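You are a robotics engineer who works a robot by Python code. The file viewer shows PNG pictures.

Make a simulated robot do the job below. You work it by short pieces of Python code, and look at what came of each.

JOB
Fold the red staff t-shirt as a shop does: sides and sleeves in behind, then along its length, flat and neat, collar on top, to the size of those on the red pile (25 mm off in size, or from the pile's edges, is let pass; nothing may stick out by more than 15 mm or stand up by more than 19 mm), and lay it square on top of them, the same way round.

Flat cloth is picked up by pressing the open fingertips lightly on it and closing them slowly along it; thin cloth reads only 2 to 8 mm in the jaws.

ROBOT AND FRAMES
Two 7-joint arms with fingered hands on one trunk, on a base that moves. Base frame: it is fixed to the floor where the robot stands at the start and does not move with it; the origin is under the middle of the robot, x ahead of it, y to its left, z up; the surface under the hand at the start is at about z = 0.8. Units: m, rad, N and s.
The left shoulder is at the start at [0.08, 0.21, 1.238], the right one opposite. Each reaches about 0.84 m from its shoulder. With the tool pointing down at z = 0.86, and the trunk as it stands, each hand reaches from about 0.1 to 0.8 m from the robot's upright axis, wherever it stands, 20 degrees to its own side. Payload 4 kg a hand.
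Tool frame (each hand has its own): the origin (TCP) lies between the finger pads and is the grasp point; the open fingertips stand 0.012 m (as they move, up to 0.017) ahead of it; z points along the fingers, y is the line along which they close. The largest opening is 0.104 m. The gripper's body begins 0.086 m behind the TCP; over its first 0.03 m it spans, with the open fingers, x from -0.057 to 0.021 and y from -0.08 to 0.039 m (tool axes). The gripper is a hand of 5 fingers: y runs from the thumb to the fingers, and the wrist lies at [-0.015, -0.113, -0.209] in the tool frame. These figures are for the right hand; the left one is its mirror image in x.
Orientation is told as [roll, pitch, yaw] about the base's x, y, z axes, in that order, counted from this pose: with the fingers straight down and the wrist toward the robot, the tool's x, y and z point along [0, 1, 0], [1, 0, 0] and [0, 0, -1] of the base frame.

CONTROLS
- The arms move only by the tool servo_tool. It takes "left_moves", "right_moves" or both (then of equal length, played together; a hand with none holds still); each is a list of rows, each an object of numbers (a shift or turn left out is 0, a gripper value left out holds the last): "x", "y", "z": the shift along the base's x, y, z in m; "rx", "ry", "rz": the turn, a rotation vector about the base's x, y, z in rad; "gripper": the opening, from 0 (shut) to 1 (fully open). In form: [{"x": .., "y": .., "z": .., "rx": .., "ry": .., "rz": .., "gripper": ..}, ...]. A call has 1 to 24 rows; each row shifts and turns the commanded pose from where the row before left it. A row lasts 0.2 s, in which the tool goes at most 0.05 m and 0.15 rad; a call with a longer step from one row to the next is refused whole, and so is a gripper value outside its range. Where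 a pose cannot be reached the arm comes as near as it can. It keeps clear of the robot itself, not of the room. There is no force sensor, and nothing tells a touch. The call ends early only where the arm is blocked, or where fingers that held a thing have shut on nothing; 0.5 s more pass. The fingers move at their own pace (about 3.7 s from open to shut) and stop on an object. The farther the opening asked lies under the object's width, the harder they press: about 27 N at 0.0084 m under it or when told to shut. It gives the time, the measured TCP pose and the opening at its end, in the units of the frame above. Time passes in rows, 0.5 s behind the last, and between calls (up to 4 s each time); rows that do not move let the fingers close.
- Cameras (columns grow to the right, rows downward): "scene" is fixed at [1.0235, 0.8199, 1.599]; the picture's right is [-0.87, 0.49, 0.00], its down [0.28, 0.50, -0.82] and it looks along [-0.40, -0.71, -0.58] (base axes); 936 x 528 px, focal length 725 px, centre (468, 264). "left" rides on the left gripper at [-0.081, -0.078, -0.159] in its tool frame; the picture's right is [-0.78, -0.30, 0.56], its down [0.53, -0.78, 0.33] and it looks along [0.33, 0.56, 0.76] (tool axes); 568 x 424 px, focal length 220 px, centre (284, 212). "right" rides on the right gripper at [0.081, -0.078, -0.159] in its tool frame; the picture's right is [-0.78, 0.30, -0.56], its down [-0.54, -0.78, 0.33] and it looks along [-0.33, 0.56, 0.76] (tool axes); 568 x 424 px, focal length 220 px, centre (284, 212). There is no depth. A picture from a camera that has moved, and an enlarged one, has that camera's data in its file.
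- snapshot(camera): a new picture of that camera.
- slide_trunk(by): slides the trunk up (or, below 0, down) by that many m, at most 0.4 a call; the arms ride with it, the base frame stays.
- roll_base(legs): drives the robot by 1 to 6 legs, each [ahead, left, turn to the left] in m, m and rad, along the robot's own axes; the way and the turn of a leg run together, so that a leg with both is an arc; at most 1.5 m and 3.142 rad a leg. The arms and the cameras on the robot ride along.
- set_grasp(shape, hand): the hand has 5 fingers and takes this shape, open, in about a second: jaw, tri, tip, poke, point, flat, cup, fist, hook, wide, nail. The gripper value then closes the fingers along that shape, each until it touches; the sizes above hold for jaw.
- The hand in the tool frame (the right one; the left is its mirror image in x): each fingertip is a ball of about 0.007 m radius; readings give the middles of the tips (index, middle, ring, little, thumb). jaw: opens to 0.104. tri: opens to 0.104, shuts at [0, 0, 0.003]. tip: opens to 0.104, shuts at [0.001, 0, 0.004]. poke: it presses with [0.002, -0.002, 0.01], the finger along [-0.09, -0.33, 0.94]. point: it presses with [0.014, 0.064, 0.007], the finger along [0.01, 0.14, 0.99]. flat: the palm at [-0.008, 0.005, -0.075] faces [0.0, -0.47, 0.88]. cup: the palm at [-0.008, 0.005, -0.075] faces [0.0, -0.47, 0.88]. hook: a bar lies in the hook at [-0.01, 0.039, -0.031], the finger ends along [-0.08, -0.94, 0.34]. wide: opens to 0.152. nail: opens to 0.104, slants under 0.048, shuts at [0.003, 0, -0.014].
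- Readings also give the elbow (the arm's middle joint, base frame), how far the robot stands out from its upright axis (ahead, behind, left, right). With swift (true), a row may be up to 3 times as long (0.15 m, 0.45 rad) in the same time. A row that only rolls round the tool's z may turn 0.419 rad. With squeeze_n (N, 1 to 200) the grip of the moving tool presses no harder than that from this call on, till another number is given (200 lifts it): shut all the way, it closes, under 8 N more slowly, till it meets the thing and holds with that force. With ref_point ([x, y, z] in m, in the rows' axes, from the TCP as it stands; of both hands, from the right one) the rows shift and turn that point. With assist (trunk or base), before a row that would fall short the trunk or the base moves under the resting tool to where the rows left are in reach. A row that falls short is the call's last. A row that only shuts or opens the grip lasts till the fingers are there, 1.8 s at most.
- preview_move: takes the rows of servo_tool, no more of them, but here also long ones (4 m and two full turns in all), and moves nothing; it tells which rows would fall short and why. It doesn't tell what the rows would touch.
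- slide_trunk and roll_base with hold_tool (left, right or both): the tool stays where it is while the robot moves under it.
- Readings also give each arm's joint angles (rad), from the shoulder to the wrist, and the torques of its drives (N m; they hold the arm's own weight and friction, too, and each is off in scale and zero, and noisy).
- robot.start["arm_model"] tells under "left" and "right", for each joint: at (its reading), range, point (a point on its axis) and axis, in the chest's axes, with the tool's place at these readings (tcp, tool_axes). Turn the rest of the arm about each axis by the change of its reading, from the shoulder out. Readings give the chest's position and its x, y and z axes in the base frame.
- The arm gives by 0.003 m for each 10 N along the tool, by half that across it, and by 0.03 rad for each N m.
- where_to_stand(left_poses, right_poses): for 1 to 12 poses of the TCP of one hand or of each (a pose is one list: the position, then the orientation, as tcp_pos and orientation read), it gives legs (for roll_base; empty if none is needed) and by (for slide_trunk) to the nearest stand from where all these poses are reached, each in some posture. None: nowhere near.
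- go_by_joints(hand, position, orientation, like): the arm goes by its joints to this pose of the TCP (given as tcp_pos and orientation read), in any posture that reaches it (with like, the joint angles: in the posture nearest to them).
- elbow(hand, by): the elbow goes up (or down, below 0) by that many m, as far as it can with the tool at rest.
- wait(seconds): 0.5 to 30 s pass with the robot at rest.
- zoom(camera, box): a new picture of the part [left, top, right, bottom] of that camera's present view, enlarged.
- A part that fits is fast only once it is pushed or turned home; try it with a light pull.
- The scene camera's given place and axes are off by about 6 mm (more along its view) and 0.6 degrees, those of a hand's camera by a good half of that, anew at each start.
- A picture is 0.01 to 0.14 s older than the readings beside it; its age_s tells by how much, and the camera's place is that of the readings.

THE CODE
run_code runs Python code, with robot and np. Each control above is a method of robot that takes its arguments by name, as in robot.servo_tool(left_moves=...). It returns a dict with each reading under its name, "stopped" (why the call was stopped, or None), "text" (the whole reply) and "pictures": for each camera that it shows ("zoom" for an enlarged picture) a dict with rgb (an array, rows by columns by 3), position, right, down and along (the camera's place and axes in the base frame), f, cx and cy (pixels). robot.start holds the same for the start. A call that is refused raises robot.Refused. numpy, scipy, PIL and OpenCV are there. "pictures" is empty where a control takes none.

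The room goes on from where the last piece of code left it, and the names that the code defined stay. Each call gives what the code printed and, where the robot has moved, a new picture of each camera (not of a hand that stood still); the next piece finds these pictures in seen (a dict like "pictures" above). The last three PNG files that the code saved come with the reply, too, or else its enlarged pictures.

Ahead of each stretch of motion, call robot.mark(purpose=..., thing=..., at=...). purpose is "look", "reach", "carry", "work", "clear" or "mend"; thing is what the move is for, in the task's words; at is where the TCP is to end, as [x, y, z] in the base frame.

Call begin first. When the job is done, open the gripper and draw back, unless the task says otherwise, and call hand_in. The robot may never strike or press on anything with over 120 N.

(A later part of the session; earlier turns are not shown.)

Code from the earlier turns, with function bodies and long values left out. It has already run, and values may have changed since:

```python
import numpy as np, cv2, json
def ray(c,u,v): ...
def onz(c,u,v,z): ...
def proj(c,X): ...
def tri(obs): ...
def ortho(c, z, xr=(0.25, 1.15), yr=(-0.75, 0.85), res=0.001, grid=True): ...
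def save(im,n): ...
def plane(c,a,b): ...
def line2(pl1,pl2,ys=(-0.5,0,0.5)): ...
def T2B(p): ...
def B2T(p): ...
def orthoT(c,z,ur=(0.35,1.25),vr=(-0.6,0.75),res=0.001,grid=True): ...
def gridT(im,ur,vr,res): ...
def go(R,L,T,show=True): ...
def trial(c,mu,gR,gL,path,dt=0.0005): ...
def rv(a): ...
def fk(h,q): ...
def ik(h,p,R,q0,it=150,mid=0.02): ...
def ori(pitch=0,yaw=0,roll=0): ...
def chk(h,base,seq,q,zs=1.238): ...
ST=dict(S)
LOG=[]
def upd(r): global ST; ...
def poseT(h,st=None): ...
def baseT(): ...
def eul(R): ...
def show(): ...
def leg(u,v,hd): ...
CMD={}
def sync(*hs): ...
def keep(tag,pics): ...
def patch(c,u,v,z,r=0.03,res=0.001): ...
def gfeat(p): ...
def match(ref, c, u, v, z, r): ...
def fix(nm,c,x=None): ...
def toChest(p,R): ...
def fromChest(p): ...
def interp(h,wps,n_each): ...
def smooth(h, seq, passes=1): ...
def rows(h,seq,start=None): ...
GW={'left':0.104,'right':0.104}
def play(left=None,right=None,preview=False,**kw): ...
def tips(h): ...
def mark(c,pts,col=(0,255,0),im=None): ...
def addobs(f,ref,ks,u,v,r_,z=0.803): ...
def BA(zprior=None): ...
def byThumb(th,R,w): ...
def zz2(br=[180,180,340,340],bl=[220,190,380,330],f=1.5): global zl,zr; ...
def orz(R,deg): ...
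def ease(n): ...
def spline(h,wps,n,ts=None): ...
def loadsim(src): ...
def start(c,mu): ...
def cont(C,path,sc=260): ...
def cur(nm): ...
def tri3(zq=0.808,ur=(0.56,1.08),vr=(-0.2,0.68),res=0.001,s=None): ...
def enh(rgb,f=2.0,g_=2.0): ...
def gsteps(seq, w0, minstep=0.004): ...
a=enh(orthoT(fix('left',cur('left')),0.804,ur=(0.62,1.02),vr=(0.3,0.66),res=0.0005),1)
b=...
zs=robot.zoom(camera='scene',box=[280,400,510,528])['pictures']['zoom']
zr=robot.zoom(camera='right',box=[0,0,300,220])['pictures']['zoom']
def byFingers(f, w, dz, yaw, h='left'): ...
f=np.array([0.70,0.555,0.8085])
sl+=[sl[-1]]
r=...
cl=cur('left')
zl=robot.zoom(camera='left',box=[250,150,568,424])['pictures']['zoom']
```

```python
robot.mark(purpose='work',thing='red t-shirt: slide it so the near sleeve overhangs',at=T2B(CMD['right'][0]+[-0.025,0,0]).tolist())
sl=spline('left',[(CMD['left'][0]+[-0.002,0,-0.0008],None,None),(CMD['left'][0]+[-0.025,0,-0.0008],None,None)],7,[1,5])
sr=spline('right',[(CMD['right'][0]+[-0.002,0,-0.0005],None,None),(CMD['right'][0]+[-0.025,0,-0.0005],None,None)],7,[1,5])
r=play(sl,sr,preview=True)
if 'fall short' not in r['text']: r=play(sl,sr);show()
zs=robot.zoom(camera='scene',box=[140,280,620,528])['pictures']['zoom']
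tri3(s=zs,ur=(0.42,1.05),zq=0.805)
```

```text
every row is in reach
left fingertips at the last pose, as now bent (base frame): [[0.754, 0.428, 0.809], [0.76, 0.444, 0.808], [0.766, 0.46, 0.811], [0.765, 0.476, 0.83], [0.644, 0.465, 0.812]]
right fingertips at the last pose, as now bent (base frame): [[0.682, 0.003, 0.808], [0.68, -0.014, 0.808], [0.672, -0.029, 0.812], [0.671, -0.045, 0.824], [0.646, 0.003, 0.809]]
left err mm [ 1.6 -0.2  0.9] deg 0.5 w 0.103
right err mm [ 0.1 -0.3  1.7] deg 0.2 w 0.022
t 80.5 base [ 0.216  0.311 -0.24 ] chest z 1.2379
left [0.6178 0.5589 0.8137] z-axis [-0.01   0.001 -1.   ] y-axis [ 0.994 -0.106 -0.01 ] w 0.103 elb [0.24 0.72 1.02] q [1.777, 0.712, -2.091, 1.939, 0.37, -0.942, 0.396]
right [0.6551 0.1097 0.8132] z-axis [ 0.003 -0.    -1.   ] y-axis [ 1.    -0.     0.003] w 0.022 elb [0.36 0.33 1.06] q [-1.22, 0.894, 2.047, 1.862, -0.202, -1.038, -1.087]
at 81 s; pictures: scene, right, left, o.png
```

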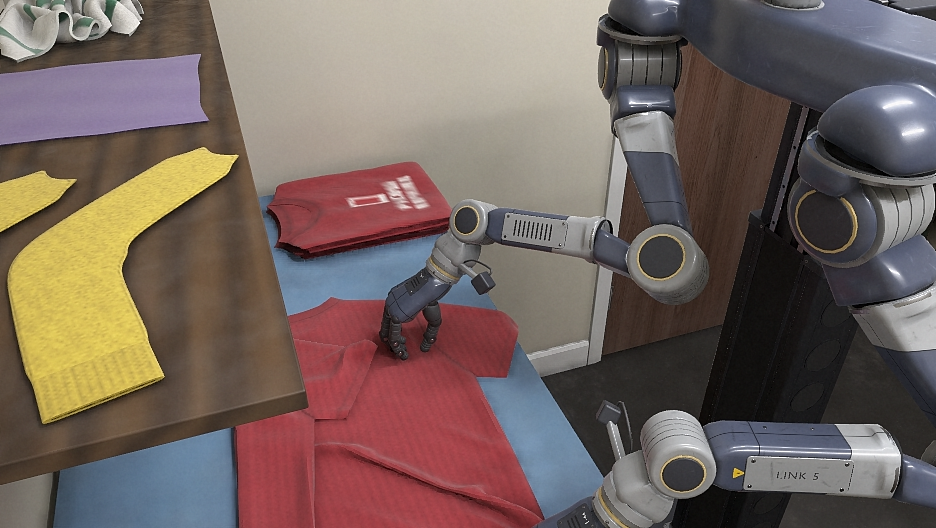

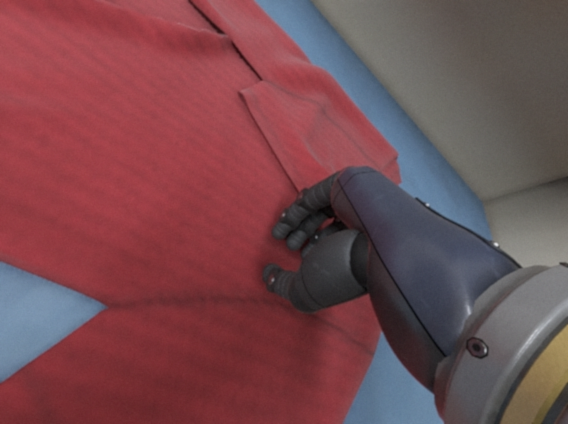

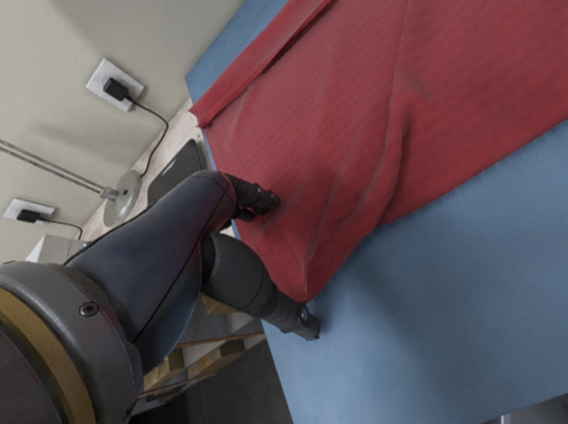

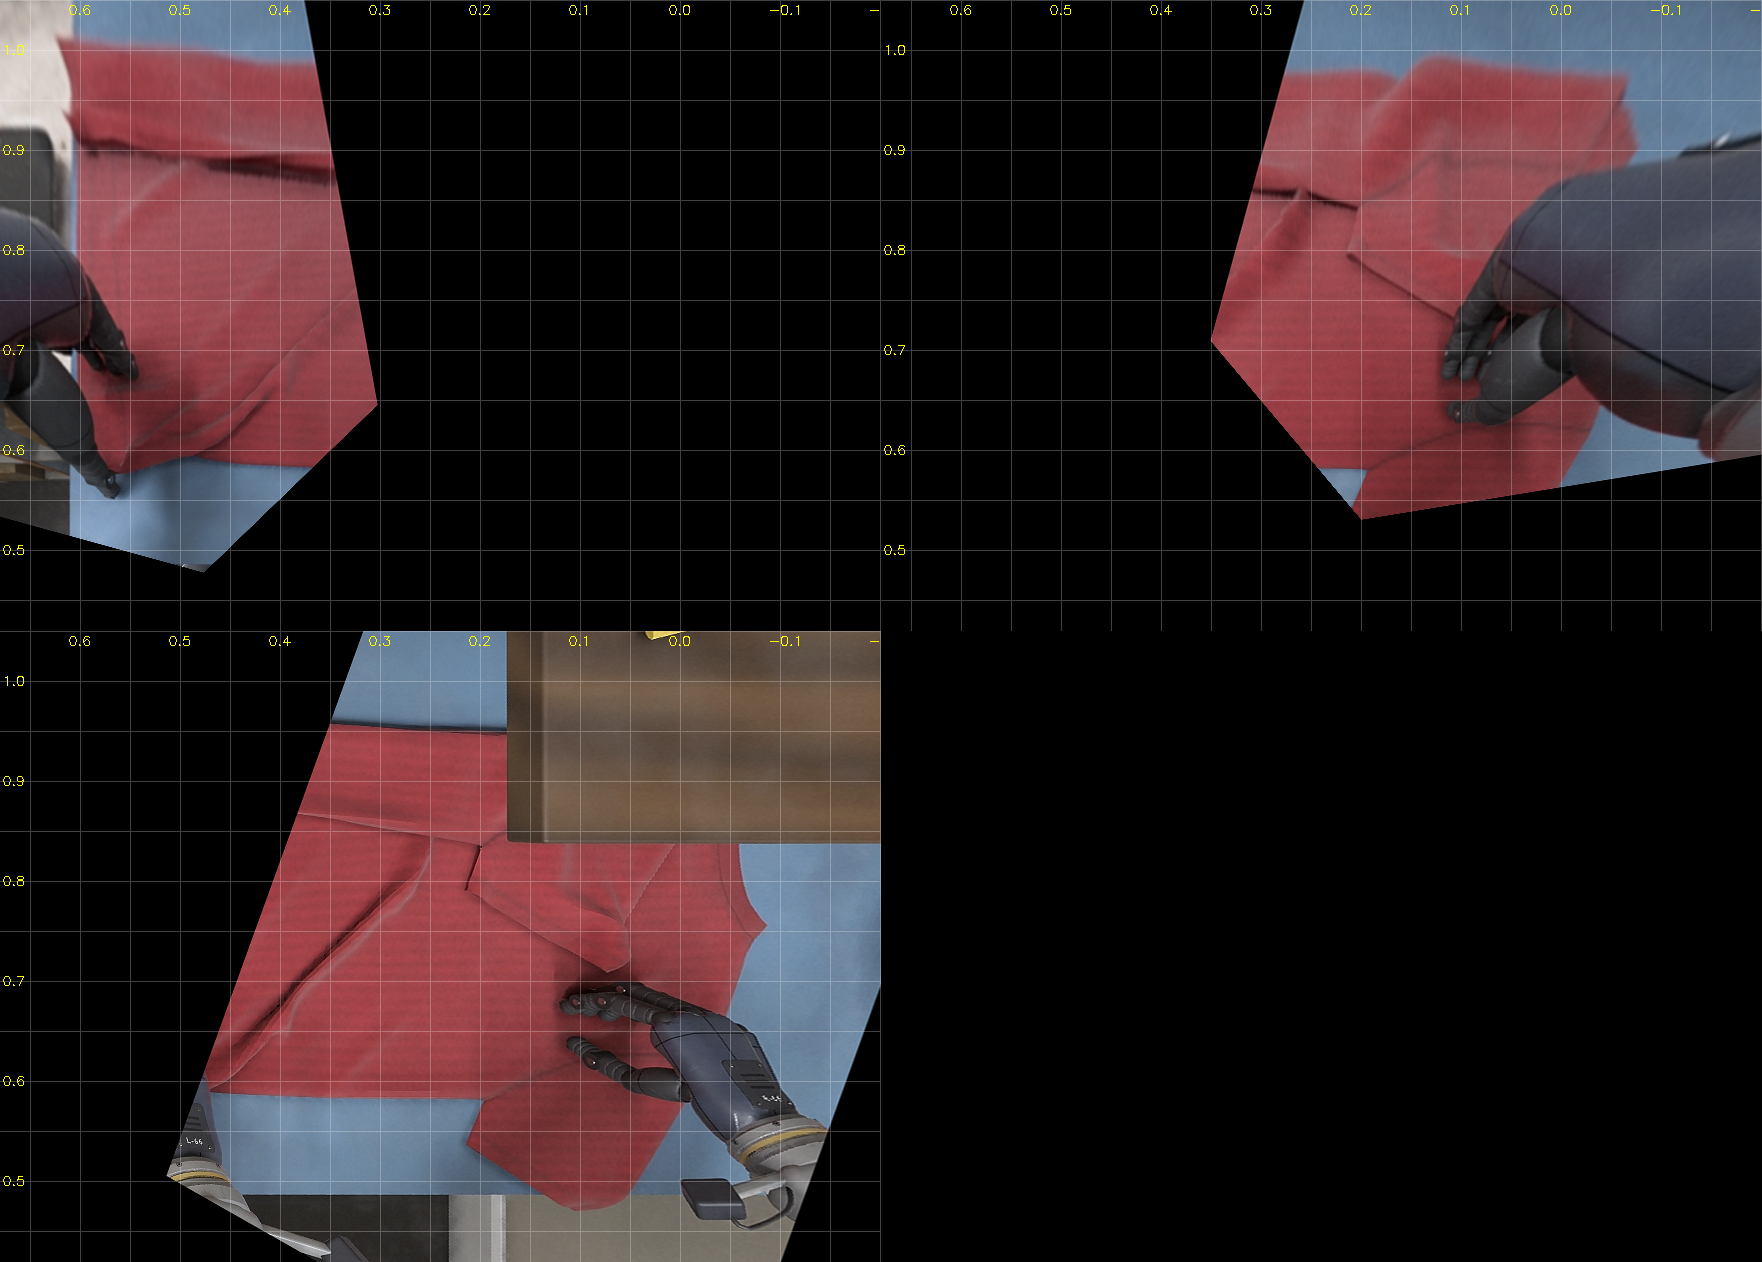

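```python
robot.mark(purpose='reach',thing='near hem corner and near sleeve tip of the red t-shirt',at=T2B([0.43,0.078,0.88]).tolist())
sl=gsteps(spline('left',[(CMD['left'][0]+[0,0,0.018],None,0.096),((0.603,0.556,0.848),ori(0,-22),0.036)],13,[1,4]),GW['left'])
sr=gsteps(spline('right',[(CMD['right'][0]+[0,0,0.02],None,0.03),((0.62,0.09,0.90),ori(22),0.075)],13,[1,4]),GW['right'])
r=play(sl,sr,preview=True)
if 'fall short' not in r['text']: r=play(sl,sr);show()
def jsearch(h,tgts,q0s,cond=lambda q:True):
    qc=np.array(ST[h+'_joint angles']);p0=fk(h,qc)[0];res=[]
    for p,(ph,yw) in tgts:
        for q0 in q0s:
            pc,Rc=toChest(p,ori(ph,yw));q,e,pts=ik(h,pc,Rc,q0,it=25,mid=0)
            if e>1e-3 or not cond(q): continue
            Ps=np.array([fk(h,qc+(q-qc)*t)[0] for t in np.linspace(0,1,11)])
            d=pc-p0;t=np.clip((Ps-p0)@d/(d@d),0,1);dev=np.linalg.norm(Ps-p0-t[:,None]*d,axis=1).max()
            res.append((round(float(dev),3),round(float(fromChest(Ps)[:,2].min()),3),p,ph,yw,np.round(q,2).tolist(),np.round(fromChest(pts[3]),2).tolist()))
    res.sort();return res
res=jsearch('right',[((u,0.07,z),(ph,0)) for u in (0.42,0.46) for z in (0.86,0.90) for ph in (45,56,65)],[[-0.3,-0.8,0.4,1.6,0,0.5,0],[-0.8,-0.7,0.8,1.6,0,0.5,0],[0.2,-0.8,0,1.6,0,0.5,0]],lambda q:q[5]>0.25 and abs(q[4])<1.3)
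for x in res[:12]: print(x)
cl=cur('left');save(enh(orthoT(fix('left',cl),0.804,ur=(0.5,0.8),vr=(0.33,0.66),res=0.0004),1,1.5),'o.png')
```

```text
every row is in reach
left fingertips at the last pose, as now bent (base frame): [[0.733, 0.414, 0.845], [0.744, 0.427, 0.844], [0.753, 0.441, 0.847], [0.756, 0.457, 0.866], [0.637, 0.479, 0.846]]
right fingertips at the last pose, as now bent (base frame): [[0.646, -0.012, 0.904], [0.641, -0.028, 0.903], [0.633, -0.043, 0.905], [0.628, -0.058, 0.917], [0.611, -0.012, 0.892]]
left err mm [ 0.9 -0.1 -0.6] deg 0.3 w 0.0342
right err mm [-0.3 -0.6  0.5] deg 0.3 w 0.0733
t 83.7 base [ 0.216  0.311 -0.24 ] chest z 1.2374
left [0.6039 0.5559 0.8474] z-axis [ 0.004  0.    -1.   ] y-axis [ 0.927 -0.375  0.004] w 0.0342 elb [0.26 0.79 1.1 ] q [1.642, 1.049, -2.086, 2.011, 0.702, -0.763, 0.276]
right [0.6197 0.0894 0.9005] z-axis [ 0.371 -0.004 -0.929] y-axis [0.929 0.002 0.371] w 0.0733 elb [0.29 0.34 1.05] q [-1.522, 0.859, 2.396, 2.211, 0.443, -1.094, -1.333]
(0.291, 0.86, (0.46, 0.07, 0.86), 65, 0, [-0.22, -0.97, 0.11, 1.55, 0.18, 1.2, -0.01], [0.04, 0.05, 1.08])
(0.293, 0.86, (0.46, 0.07, 0.86), 56, 0, [-0.2, -1.07, 0.12, 1.7, 0.18, 0.98, -0.0], [0.03, 0.05, 1.11])
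(0.296, 0.86, (0.42, 0.07, 0.86), 65, 0, [-0.19, -1.05, 0.09, 1.51, 0.16, 1.31, 0.01], [0.03, 0.05, 1.1])
(0.3, 0.86, (0.46, 0.07, 0.86), 65, 0, [-0.13, -0.96, 0.14, 1.55, 0.08, 1.19, 0.07], [0.04, 0.07, 1.08])
(0.301, 0.86, (0.46, 0.07, 0.86), 56, 0, [-0.13, -1.06, 0.14, 1.7, 0.08, 0.97, 0.07], [0.02, 0.07, 1.11])
(0.305, 0.86, (0.42, 0.07, 0.86), 65, 0, [-0.11, -1.04, 0.12, 1.51, 0.07, 1.3, 0.08], [0.03, 0.07, 1.1])
(0.306, 0.9, (0.46, 0.07, 0.9), 65, 0, [-0.2, -1.08, 0.12, 1.72, 0.17, 1.13, 0.0], [0.03, 0.05, 1.11])
(0.31, 0.86, (0.46, 0.07, 0.86), 56, 0, [-0.06, -1.05, 0.16, 1.7, -0.02, 0.97, 0.15], [0.02, 0.09, 1.11])
(0.312, 0.86, (0.46, 0.07, 0.86), 65, 0, [-0.04, -0.95, 0.16, 1.55, -0.02, 1.18, 0.15], [0.04, 0.1, 1.08])
(0.313, 0.9, (0.46, 0.07, 0.9), 65, 0, [-0.12, -1.07, 0.14, 1.72, 0.08, 1.12, 0.08], [0.02, 0.07, 1.11])
(0.315, 0.86, (0.42, 0.07, 0.86), 65, 0, [-0.04, -1.03, 0.16, 1.51, -0.02, 1.3, 0.15], [0.03, 0.1, 1.1])
(0.324, 0.9, (0.46, 0.07, 0.9), 65, 0, [-0.04, -1.06, 0.16, 1.72, -0.01, 1.12, 0.16], [0.02, 0.1, 1.11])
at 84 s; pictures: scene, right, left, o.png
```

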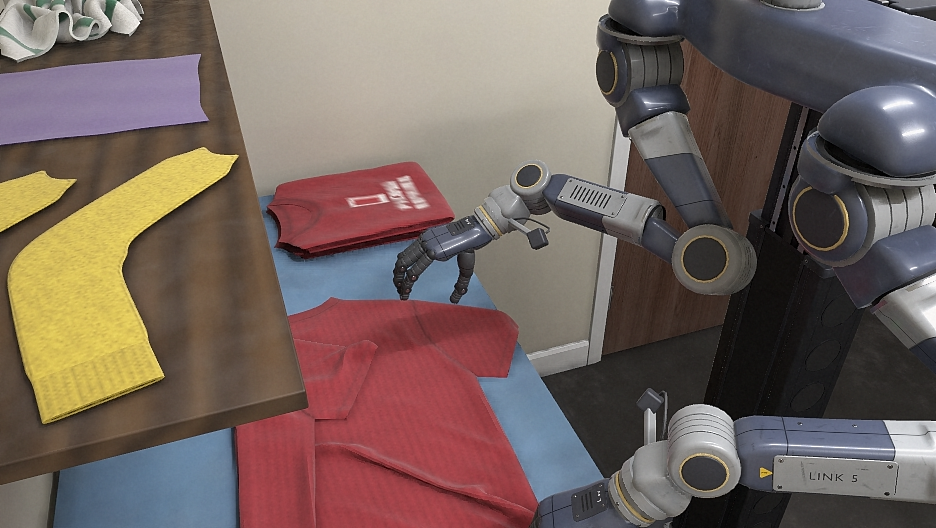

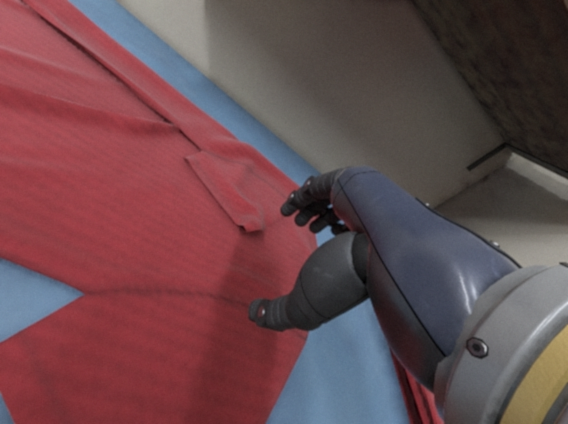

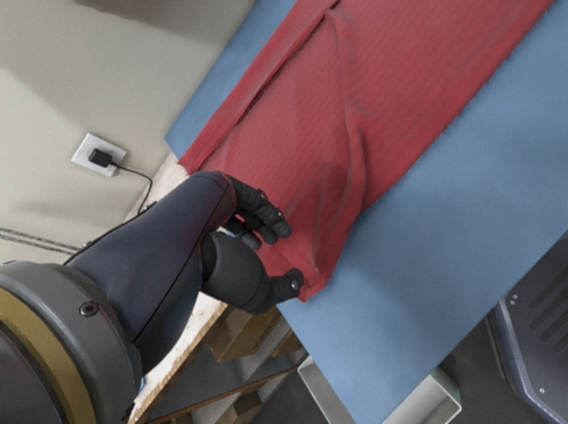

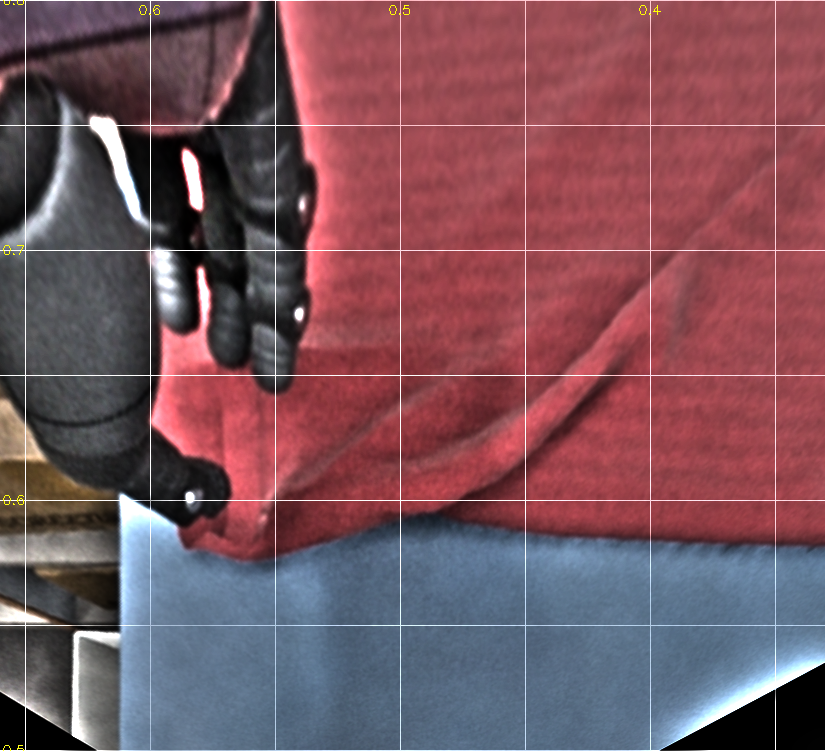

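```python
keep('pre2',seen)
qc=np.array(ST['right_joint angles']);pw,Rw=poseT('right')
for ub in (0.12,0.08,0.04):
    o=np.array([ub+0.0026,0.311,1.238]);q1=qc.copy()
    for t in np.linspace(0,1,8): q1,e,_=ik('right',pw-(o+np.array([(0.216-ub)*(1-t),0,0])),Rw,q1,it=11,mid=0)
    best=[]
    for p in ((0.44,0.07,0.86),(0.44,0.07,0.89),(0.42,0.07,0.86)):
      for ph in (50,60):
        for q0 in ([-0.3,-0.6,0.4,1.6,0,0.5,0],[-0.8,-0.6,0.8,1.6,0,0.5,0],[0.1,-0.6,0,1.6,0,0.5,0]):
            q,e,pts=ik('right',np.array(p)-o,ori(ph),q0,it=25,mid=0)
            if e>1e-3: continue
            Ps=np.array([fk('right',q1+(q-q1)*t)[0] for t in np.linspace(0,1,11)])+o
            d=p-pw;t=np.clip((Ps-pw)@d/(d@d),0,1);best.append((round(float(np.linalg.norm(Ps-pw-t[:,None]*d,axis=1).max()),3),p,ph,np.round(q,2).tolist()))
    best.sort();print(ub,np.round(q1,2),best[:3])
```

```text
0.12 [-1.22  0.82  1.97  1.96  0.17 -1.   -1.19] [(0.215, (0.44, 0.07, 0.86), 60, [-0.26, -0.85, 0.16, 1.66, 0.23, 0.87, -0.05]), (0.217, (0.44, 0.07, 0.86), 50, [-0.24, -0.92, 0.17, 1.83, 0.22, 0.59, -0.04]), (0.218, (0.42, 0.07, 0.86), 60, [-0.25, -0.9, 0.14, 1.66, 0.22, 0.92, -0.04])]
0.08 [-1.09  0.84  1.83  1.83  0.09 -0.96 -1.15] [(0.186, (0.44, 0.07, 0.86), 60, [-0.3, -0.75, 0.2, 1.65, 0.24, 0.77, -0.05]), (0.19, (0.42, 0.07, 0.86), 60, [-0.28, -0.8, 0.18, 1.66, 0.23, 0.82, -0.05]), (0.19, (0.44, 0.07, 0.86), 50, [-0.26, -0.8, 0.21, 1.82, 0.23, 0.48, -0.05])]
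0.04 [-0.96  0.87  1.71  1.69  0.02 -0.91 -1.13] [(0.162, (0.44, 0.07, 0.86), 60, [-0.34, -0.63, 0.25, 1.63, 0.24, 0.68, -0.06]), (0.167, (0.42, 0.07, 0.86), 60, [-0.32, -0.69, 0.22, 1.64, 0.24, 0.72, -0.06]), (0.169, (0.44, 0.07, 0.86), 50, [-0.3, -0.67, 0.26, 1.79, 0.23, 0.38, -0.05])]
at 84 s; pictures: none, as the robot has not moved
```

```python
robot.mark(purpose='reach',thing='near sleeve tip of the red t-shirt',at=T2B([0.42,0.075,0.86]).tolist())
r=upd(robot.roll_base(legs=[leg(0.06,0.311,0)],hold_tool='both'));show();sync()
res=jsearch('right',[((0.42,0.075,0.86),(60,0)),((0.43,0.075,0.87),(55,0))],[[-0.3,-0.7,0.25,1.6,0.2,0.7,0],[-0.8,-0.7,0.8,1.6,0,0.5,0]],lambda q:q[5]>0.25 and abs(q[4])<1.3)
for x in res: print(x)
b=res[0];qc=np.array(ST['right_joint angles']);q=np.array(b[5])
print([np.round(fromChest(fk('right',qc+(q-qc)*t)[0]+fk('right',qc+(q-qc)*t)[1]@[0,-0.045,0.01]),3).tolist() for t in np.linspace(0,1,9)])
r=upd(robot.go_by_joints(hand='right',position=T2B(b[2]).tolist(),orientation=eul(ori(b[3])),like=b[5]));sync('right');show()
```

```text
t 87.6 base [0.06  0.311 0.505] chest z 1.2379
left [0.6035 0.559  0.8468] z-axis [-0.001 -0.002 -1.   ] y-axis [ 0.929 -0.371  0.   ] w 0.0356 elb [0.25 0.77 1.1 ] q [1.075, 1.089, -1.728, 1.487, 1.002, -0.749, 0.152]
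right [0.6223 0.0926 0.8996] z-axis [ 0.37  -0.001 -0.929] y-axis [0.929 0.01  0.37 ] w 0.0733 elb [0.24 0.31 1.04] q [-1.009, 0.843, 1.758, 1.77, 0.065, -0.955, -1.14]
(0.177, 0.86, (0.42, 0.075, 0.86), 60, 0, [-0.27, -0.75, 0.19, 1.66, 0.22, 0.77, -0.05], [-0.07, 0.05, 1.03])
(0.18, 0.86, (0.42, 0.075, 0.86), 60, 0, [-0.26, -0.75, 0.19, 1.66, 0.2, 0.77, -0.03], [-0.07, 0.05, 1.03])
(0.182, 0.87, (0.43, 0.075, 0.87), 55, 0, [-0.26, -0.77, 0.2, 1.78, 0.22, 0.58, -0.05], [-0.07, 0.05, 1.04])
(0.183, 0.87, (0.43, 0.075, 0.87), 55, 0, [-0.25, -0.77, 0.2, 1.78, 0.21, 0.58, -0.04], [-0.07, 0.05, 1.04])
[[0.582, 0.091, 0.875], [0.606, 0.008, 0.904], [0.619, -0.044, 0.934], [0.623, -0.066, 0.951], [0.616, -0.064, 0.948], [0.593, -0.044, 0.924], [0.551, -0.012, 0.886], [0.487, 0.028, 0.845], [0.406, 0.074, 0.817]]
t 91.4 base [0.06  0.311 0.505] chest z 1.2373
left [0.6028 0.5586 0.8473] z-axis [ 0.  0. -1.] y-axis [ 0.929 -0.371  0.   ] w 0.0356 elb [0.25 0.77 1.1 ] q [1.072, 1.091, -1.726, 1.484, 1.005, -0.75, 0.15]
right [0.4196 0.0753 0.8604] z-axis [ 0.868 -0.004 -0.497] y-axis [ 0.497 -0.001  0.868] w 0.0733 elb [-0.07  0.05  1.03] q [-0.251, -0.749, 0.185, 1.658, 0.201, 0.775, -0.035]
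at 91 s; pictures: scene, right
```

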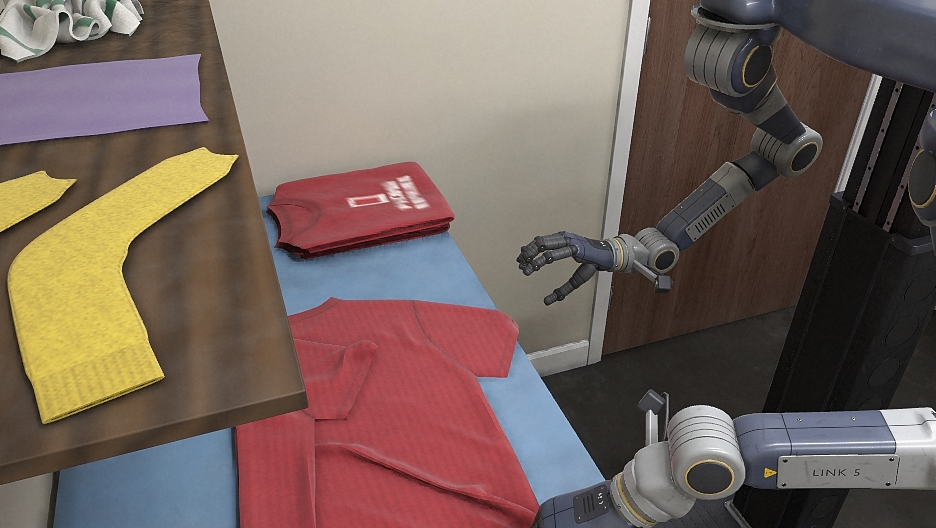

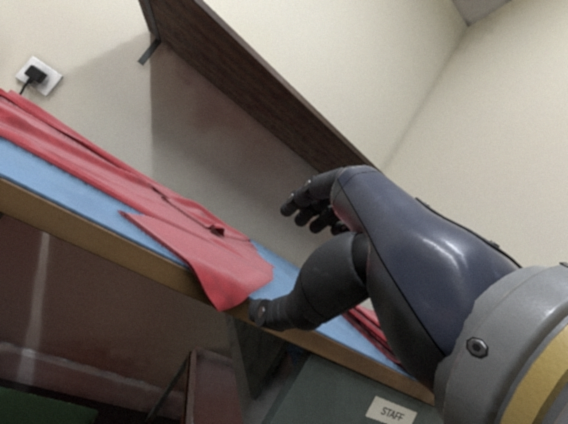

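```python
keep('pre2b',seen)
zr=robot.zoom(camera='right',box=[100,170,330,340])['pictures']['zoom'];save(cv2.resize(zr['rgb'],None,fx=2,fy=2),'z1.png')
zs=robot.zoom(camera='scene',box=[420,290,576,378])['pictures']['zoom'];save(zs['rgb'],'z2.png')
cr=fix('right',seen['right'])
for uu in (0.455,0.46,0.465,0.47):
    p,d=ray(cr,220,311);p=B2T(p);d=B2T(d);print((p+d*(uu-p[0])/d[0]).round(4))
cl=cur('left');zl=robot.zoom(camera='left',box=[250,190,400,330])['pictures']['zoom']
save(enh(orthoT(fix('left',zl),0.804,ur=(0.54,0.70),vr=(0.46,0.63),res=0.0002),1,1.2),'o.png')
```

```text
[0.455  0.08   0.7846]
[0.46   0.0782 0.7824]
[0.465  0.0764 0.7803]
[0.47   0.0746 0.7781]
at 91 s; pictures: z1.png, z2.png, o.png
```

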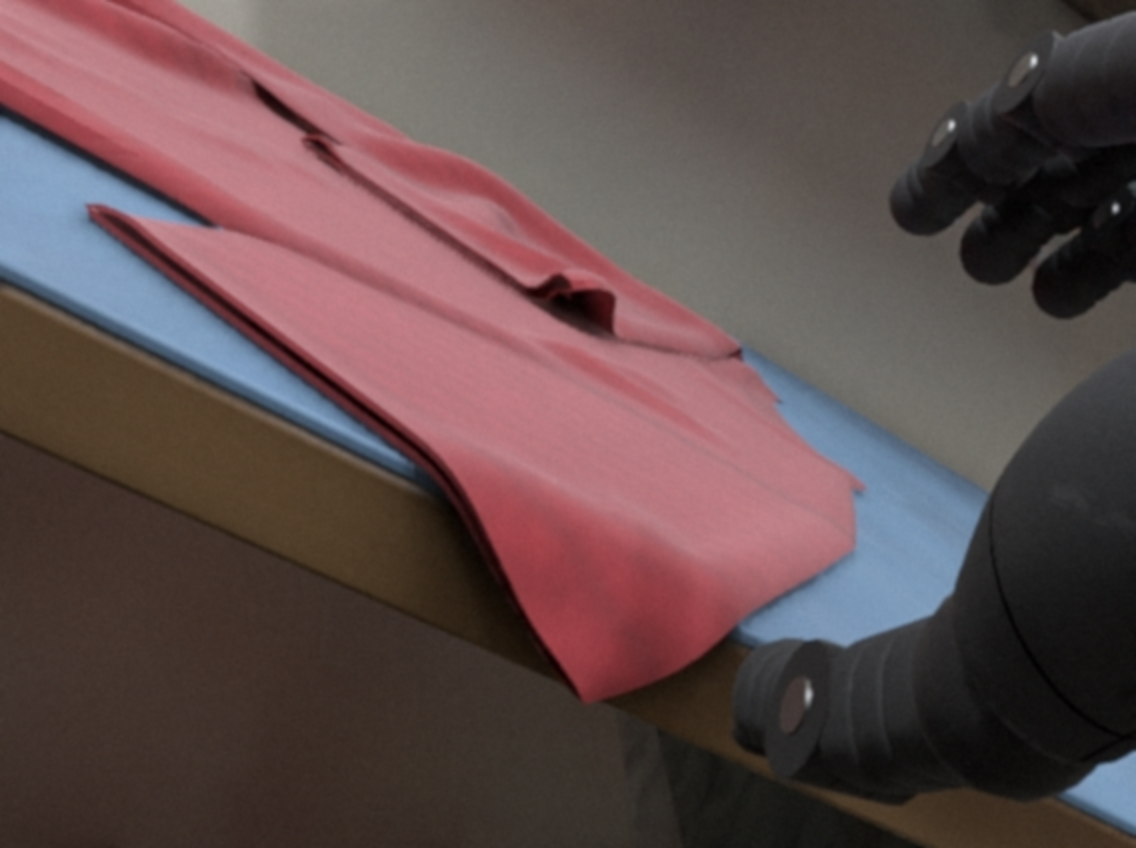

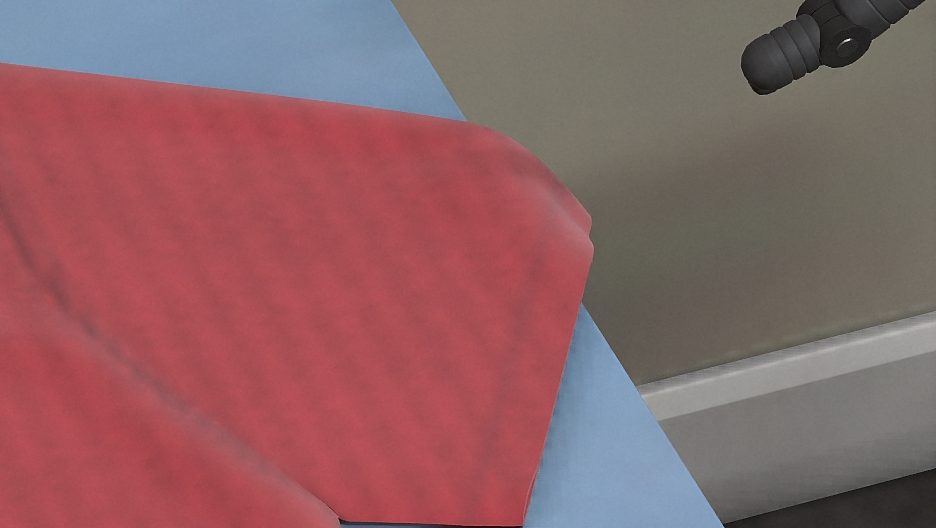

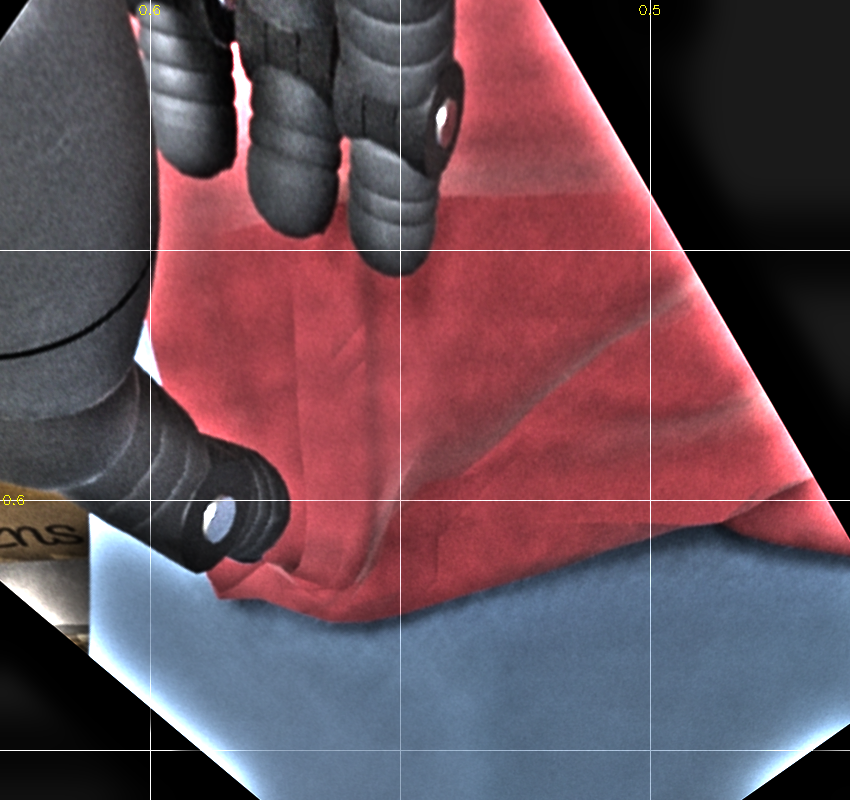

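```python
robot.mark(purpose='reach',thing='near sleeve tip and near hem corner of the red t-shirt',at=T2B([0.478,0.08,0.817]).tolist())
Rr=ori(80);vv=0.080
sr=spline('right',[(byThumb((0.42,vv,0.775),ori(74),0.07),ori(74),0.07),(byThumb((0.468,vv,0.762),Rr,0.064),Rr,0.064)],9)
CM=CMD['right'];G=GW['right'];CMD['right']=sr[-1][:2];GW['right']=0.064
sr+=interp('right',[(byThumb((0.469,vv,0.780),Rr,0.056),Rr,0.056),(byThumb((0.467,vv,0.799),Rr,0.046),Rr,0.046),(byThumb((0.468,vv,0.810),Rr,0.038),Rr,0.038),(byThumb((0.479,vv,0.811),Rr,0.03),Rr,0.03)],[2,2,2,2])
CMD['right']=CM;GW['right']=G;sr=gsteps(sr,G)
sl=spline('left',[((0.6005,0.556,0.826),ori(0.5,-14),None),((0.6005,0.556,0.8115),None,None)],17)
r=play(sl,sr,preview=True)
if 'fall short' not in r['text']: r=play(sl,sr);print(tips('left').round(4),tips('right').round(4),ST['left_joint torques'],sep='\n');zz2()
```

```text
every row is in reach
left fingertips at the last pose, as now bent (base frame): [[0.704, 0.434, 0.809], [0.711, 0.449, 0.809], [0.718, 0.463, 0.813], [0.726, 0.476, 0.825], [0.66, 0.459, 0.809]]
right fingertips at the last pose, as now bent (base frame): [[0.499, 0.003, 0.876], [0.496, -0.013, 0.875], [0.491, -0.03, 0.877], [0.475, -0.041, 0.879], [0.481, 0.0, 0.787]]
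left err mm [-0.3 -0.8  2. ] deg 0.4 w 0.036
right err mm [ 0.9 -0.6 -0.4] deg 0.5 w 0.0297
[[0.6233 0.5427 0.8098]
 [0.6278 0.5604 0.81  ]
 [0.6315 0.5752 0.8137]
 [0.6373 0.5887 0.8264]
 [0.5747 0.5618 0.8103]]
[[0.488  0.0847 0.8509]
 [0.4887 0.0687 0.8538]
 [0.4846 0.0525 0.8515]
 [0.4713 0.0364 0.8554]
 [0.479  0.0798 0.8148]]
[-0.79, 11.61, 5.62, 2.87, -0.07, 0.45, -0.07]
at 96 s; pictures: scene, right, left, z1.png
```

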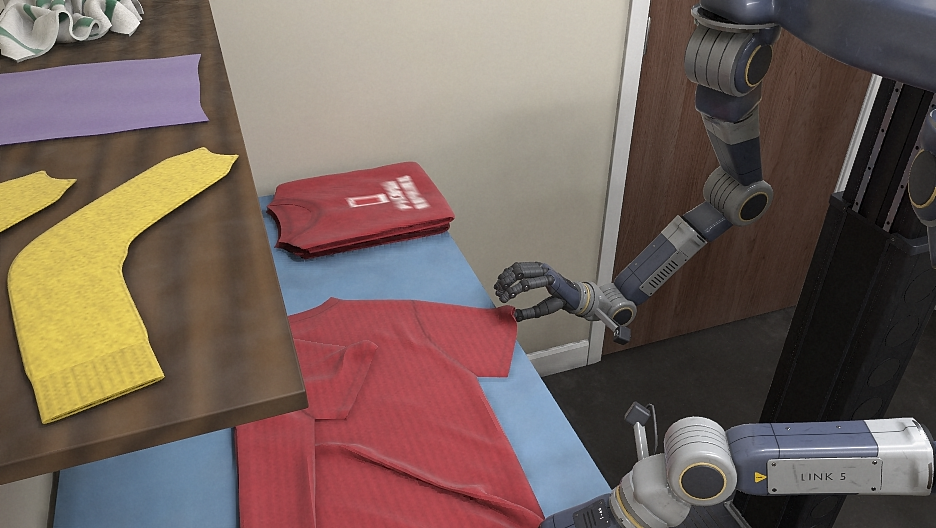

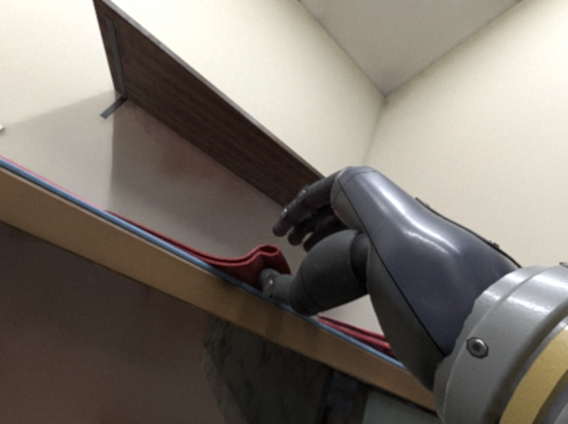

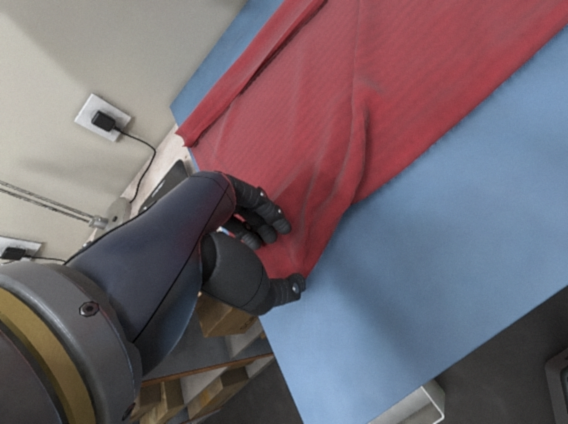

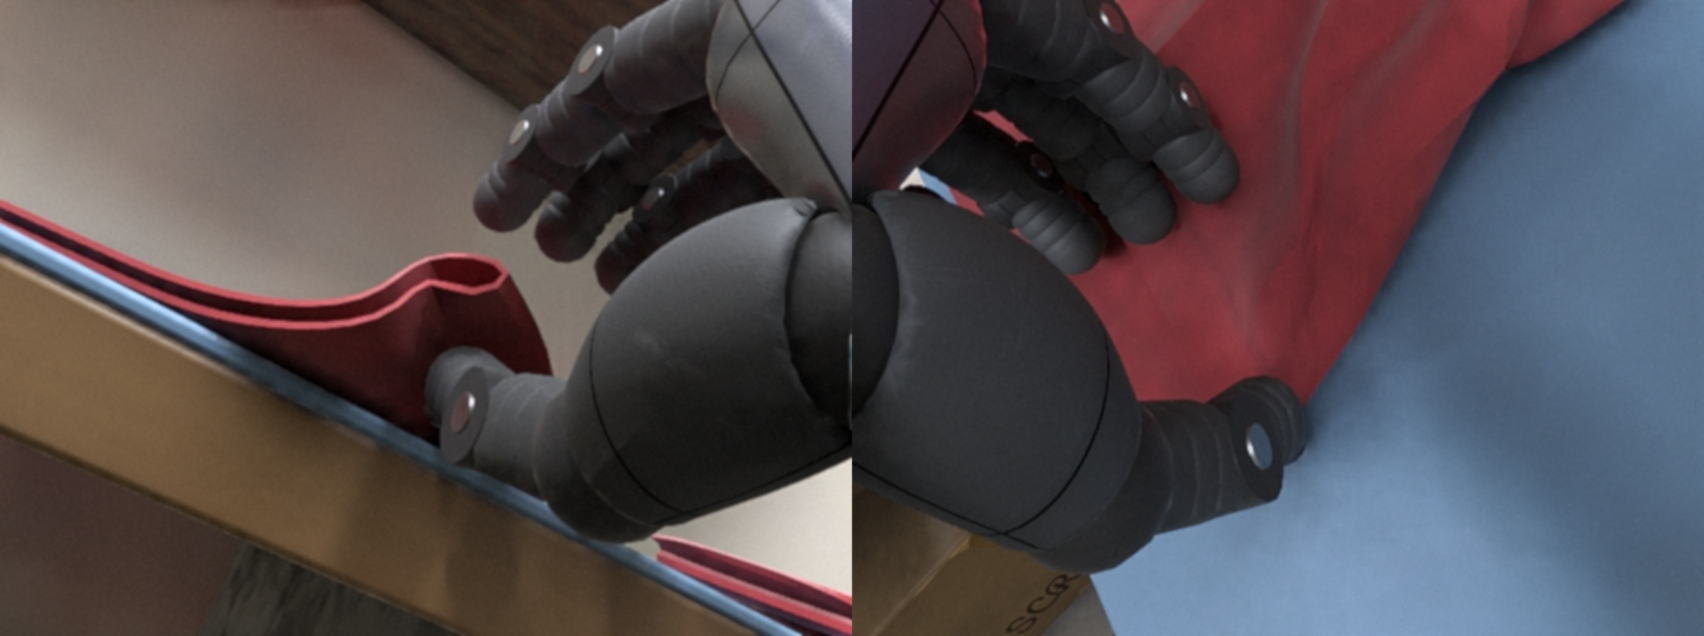

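```python
p0=CMD['left'][0].copy();yl=CMD['left'][1][:,1]*[1,1,0]
sl=interp('left',[(p0+yl*0.012,None,0.012),(p0+yl*0.015,None,0.0),(p0+yl*0.018,None,0.0),(None,None,None)],[6,1,1,3])
sr=interp('right',[(byThumb((0.480,vv,0.8145),Rr,0.014),Rr,0.014),(byThumb((0.480,vv,0.815),Rr,0.007),Rr,0.0),(byThumb((0.480,vv,0.815),Rr,0.0),Rr,0.0),(None,None,None)],[4,1,1,5])
r=play(sl,sr,squeeze_n=14);print(ST['left_fingertips'],ST['right_fingertips'],sep='\n');zz2()
```

```text
left err mm [-0.4 -0.6  1.5] deg 0.3 w 0.0114
right err mm [ 0.9 -0.5 -0. ] deg 0.5 w 0.0
[[-0.0059, 0.0109, 0.0034], [0.0108, 0.0113, 0.0029], [0.0266, 0.0079, 0.0004], [0.043, 0.0096, -0.0114], [-0.0018, -0.0041, -0.0003]]
[[0.0052, 0.0037, 0.0047], [-0.0115, 0.0032, 0.0042], [-0.027, -0.0004, 0.0014], [-0.043, 0.0014, -0.0121], [-0.0009, -0.0085, 0.0052]]
at 98 s; pictures: scene, right, left, z1.png
```

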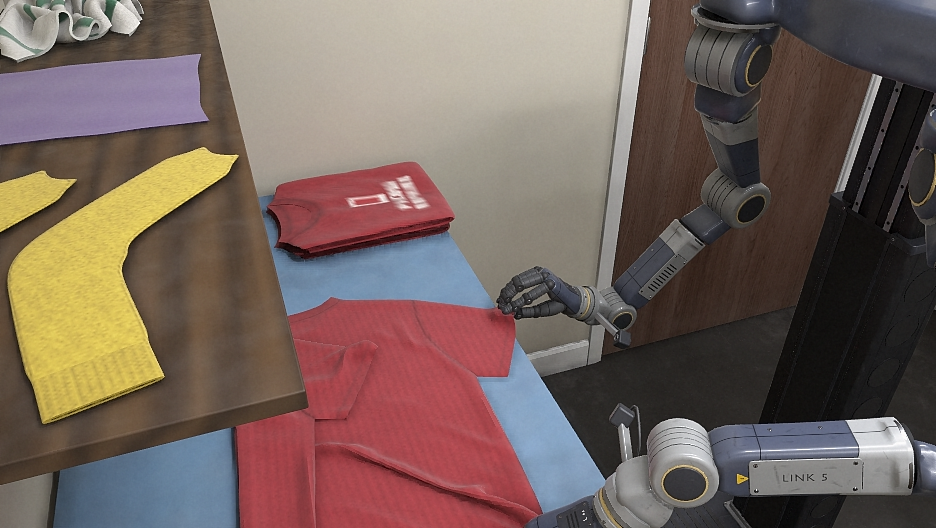

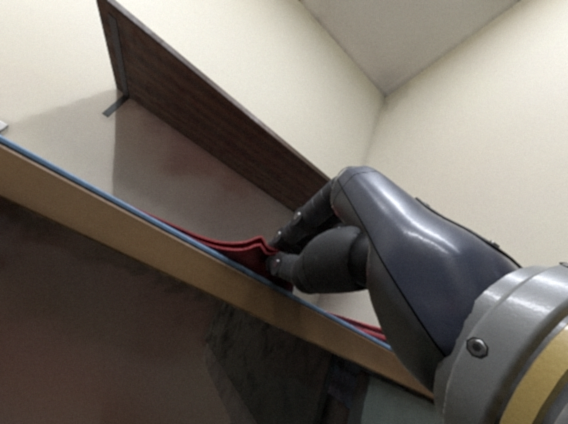

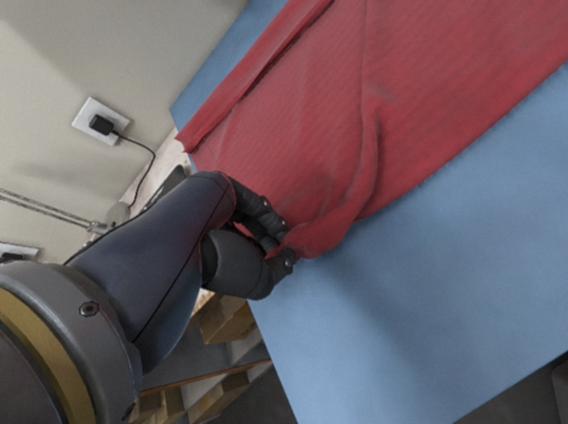

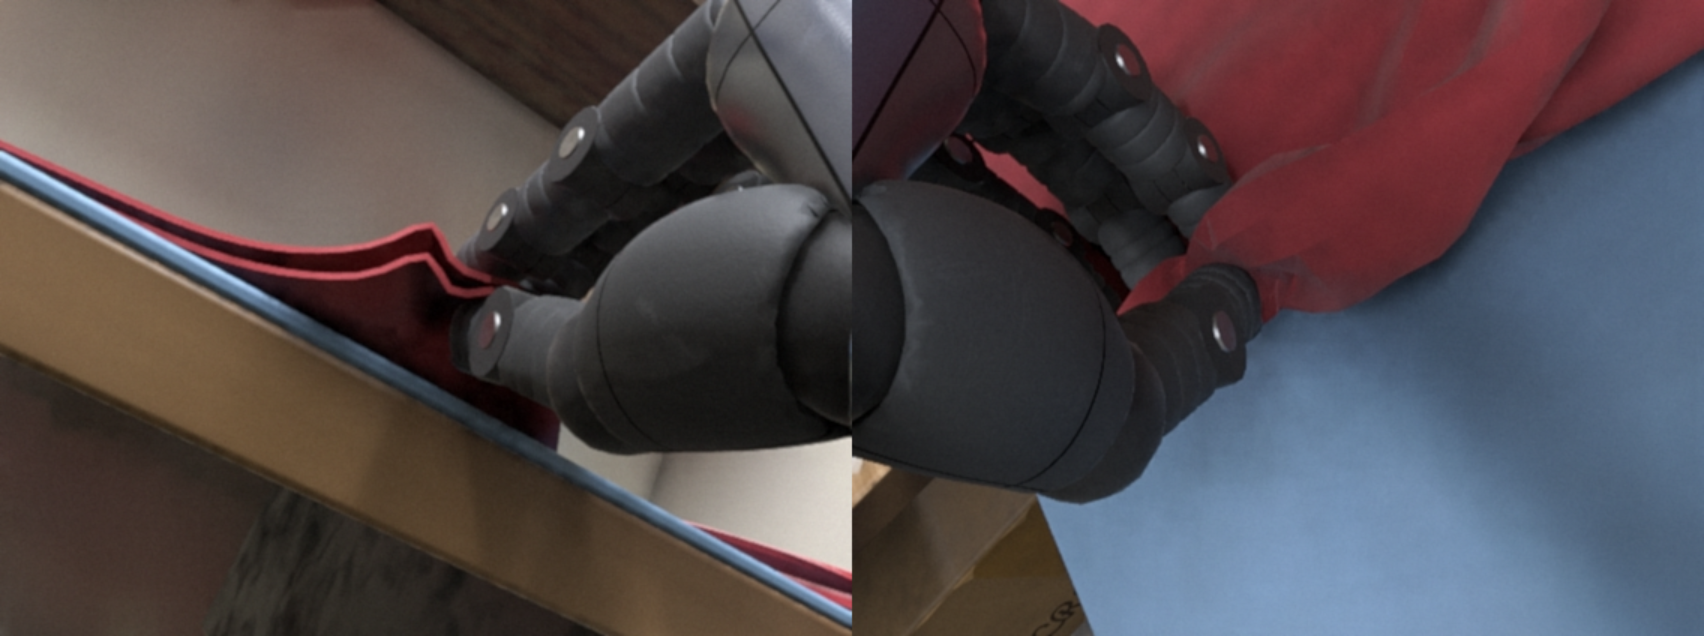

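```python
robot.mark(purpose='work',thing='red t-shirt: fold the near side and sleeve in',at=T2B([0.68,0.077,1.0]).tolist())
sl=spline('left',[((0.628,0.563,0.842),ori(2,-12),None),((0.655,0.570,0.868),ori(2,-8),None),((0.695,0.571,0.880),ori(0,-5),None)],20)
sr=spline('right',[((0.505,0.079,0.905),ori(70),None),((0.58,0.078,0.978),ori(55),None),((0.68,0.077,1.005),ori(38),None)],20)
r=play(sl,sr,preview=True)
if 'fall short' not in r['text']: r=play(sl,sr);show()
```

```text
every row is in reach
left fingertips at the last pose, as now bent (base frame): [[0.789, 0.44, 0.878], [0.793, 0.456, 0.878], [0.794, 0.472, 0.881], [0.8, 0.486, 0.893], [0.775, 0.447, 0.881]]
right fingertips at the last pose, as now bent (base frame): [[0.69, -0.033, 1.004], [0.687, -0.048, 1.003], [0.68, -0.063, 1.004], [0.67, -0.078, 1.014], [0.68, -0.037, 0.996]]
left err mm [-0.2  0.2  0.5] deg 0.4 w 0.0067
right err mm [ 0.8  0.1 -0.7] deg 0.4 w 0.0
t 102.7 base [0.06  0.311 0.505] chest z 1.2378
left [0.6948 0.5712 0.8805] z-axis [ 0.005  0.002 -1.   ] y-axis [ 0.996 -0.091  0.005] w 0.0067 elb [0.31 0.73 1.11] q [0.799, 1.141, -1.515, 1.215, 0.887, -0.862, 0.433]
right [0.6808 0.0771 1.0043] z-axis [ 0.612  0.004 -0.791] y-axis [0.791 0.001 0.612] w 0.0 elb [0.23 0.2  0.97] q [-0.693, 0.483, 1.08, 1.77, 0.243, -0.84, -0.663]
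at 103 s; pictures: scene, right, left
```

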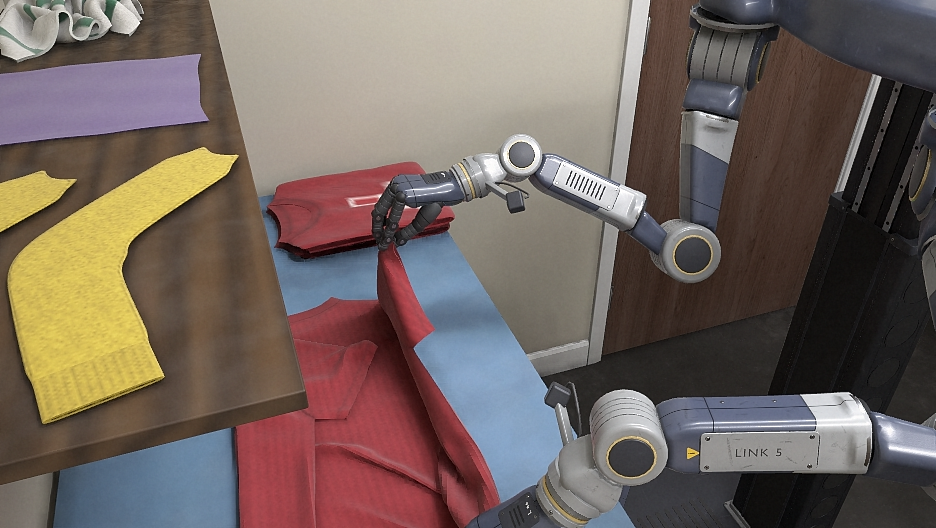

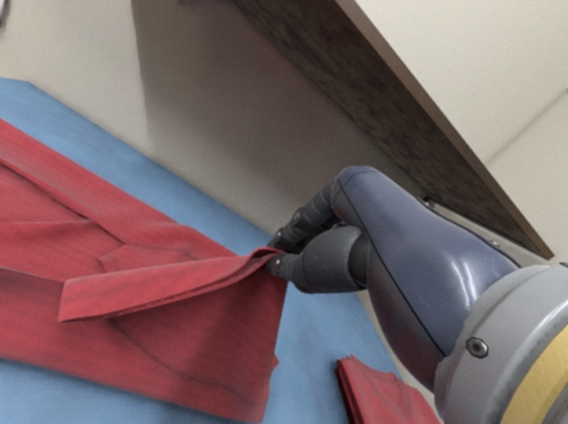

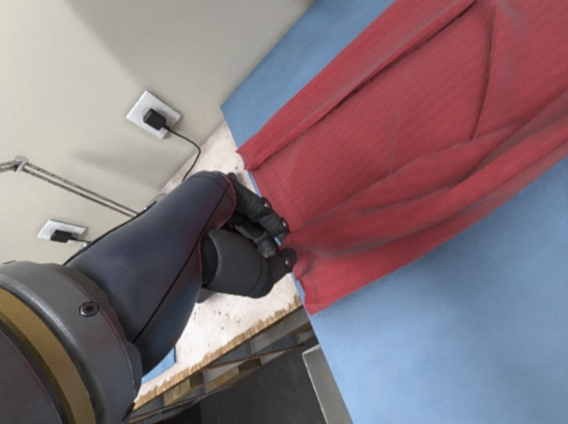

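```python
r=upd(robot.roll_base(legs=[leg(0.22,0.30,0)],hold_tool='both'));show();sync()
zs=robot.zoom(camera='scene',box=[220,230,620,528])['pictures']['zoom'];save(enh(zs['rgb'],1.6,0.7),'z2.png')
zl=robot.zoom(camera='left',box=[220,20,568,340])['pictures']['zoom'];save(enh(zl['rgb'],2,1.0),'z1.png')
```

```text
t 107.3 base [0.218 0.298 0.161] chest z 1.2378
left [0.6908 0.5734 0.8806] z-axis [-0.002  0.002 -1.   ] y-axis [ 0.996 -0.087 -0.002] w 0.0067 elb [0.33 0.77 1.09] q [1.36, 1.033, -1.778, 1.854, 0.661, -0.979, 0.578]
right [0.6792 0.079  1.0052] z-axis [ 0.612  0.005 -0.791] y-axis [0.791 0.003 0.612] w 0.0 elb [ 0.2  -0.01  0.97] q [-0.876, -0.438, 0.834, 2.281, 0.005, -0.682, 0.33]
at 108 s; pictures: scene, z2.png, z1.png
```

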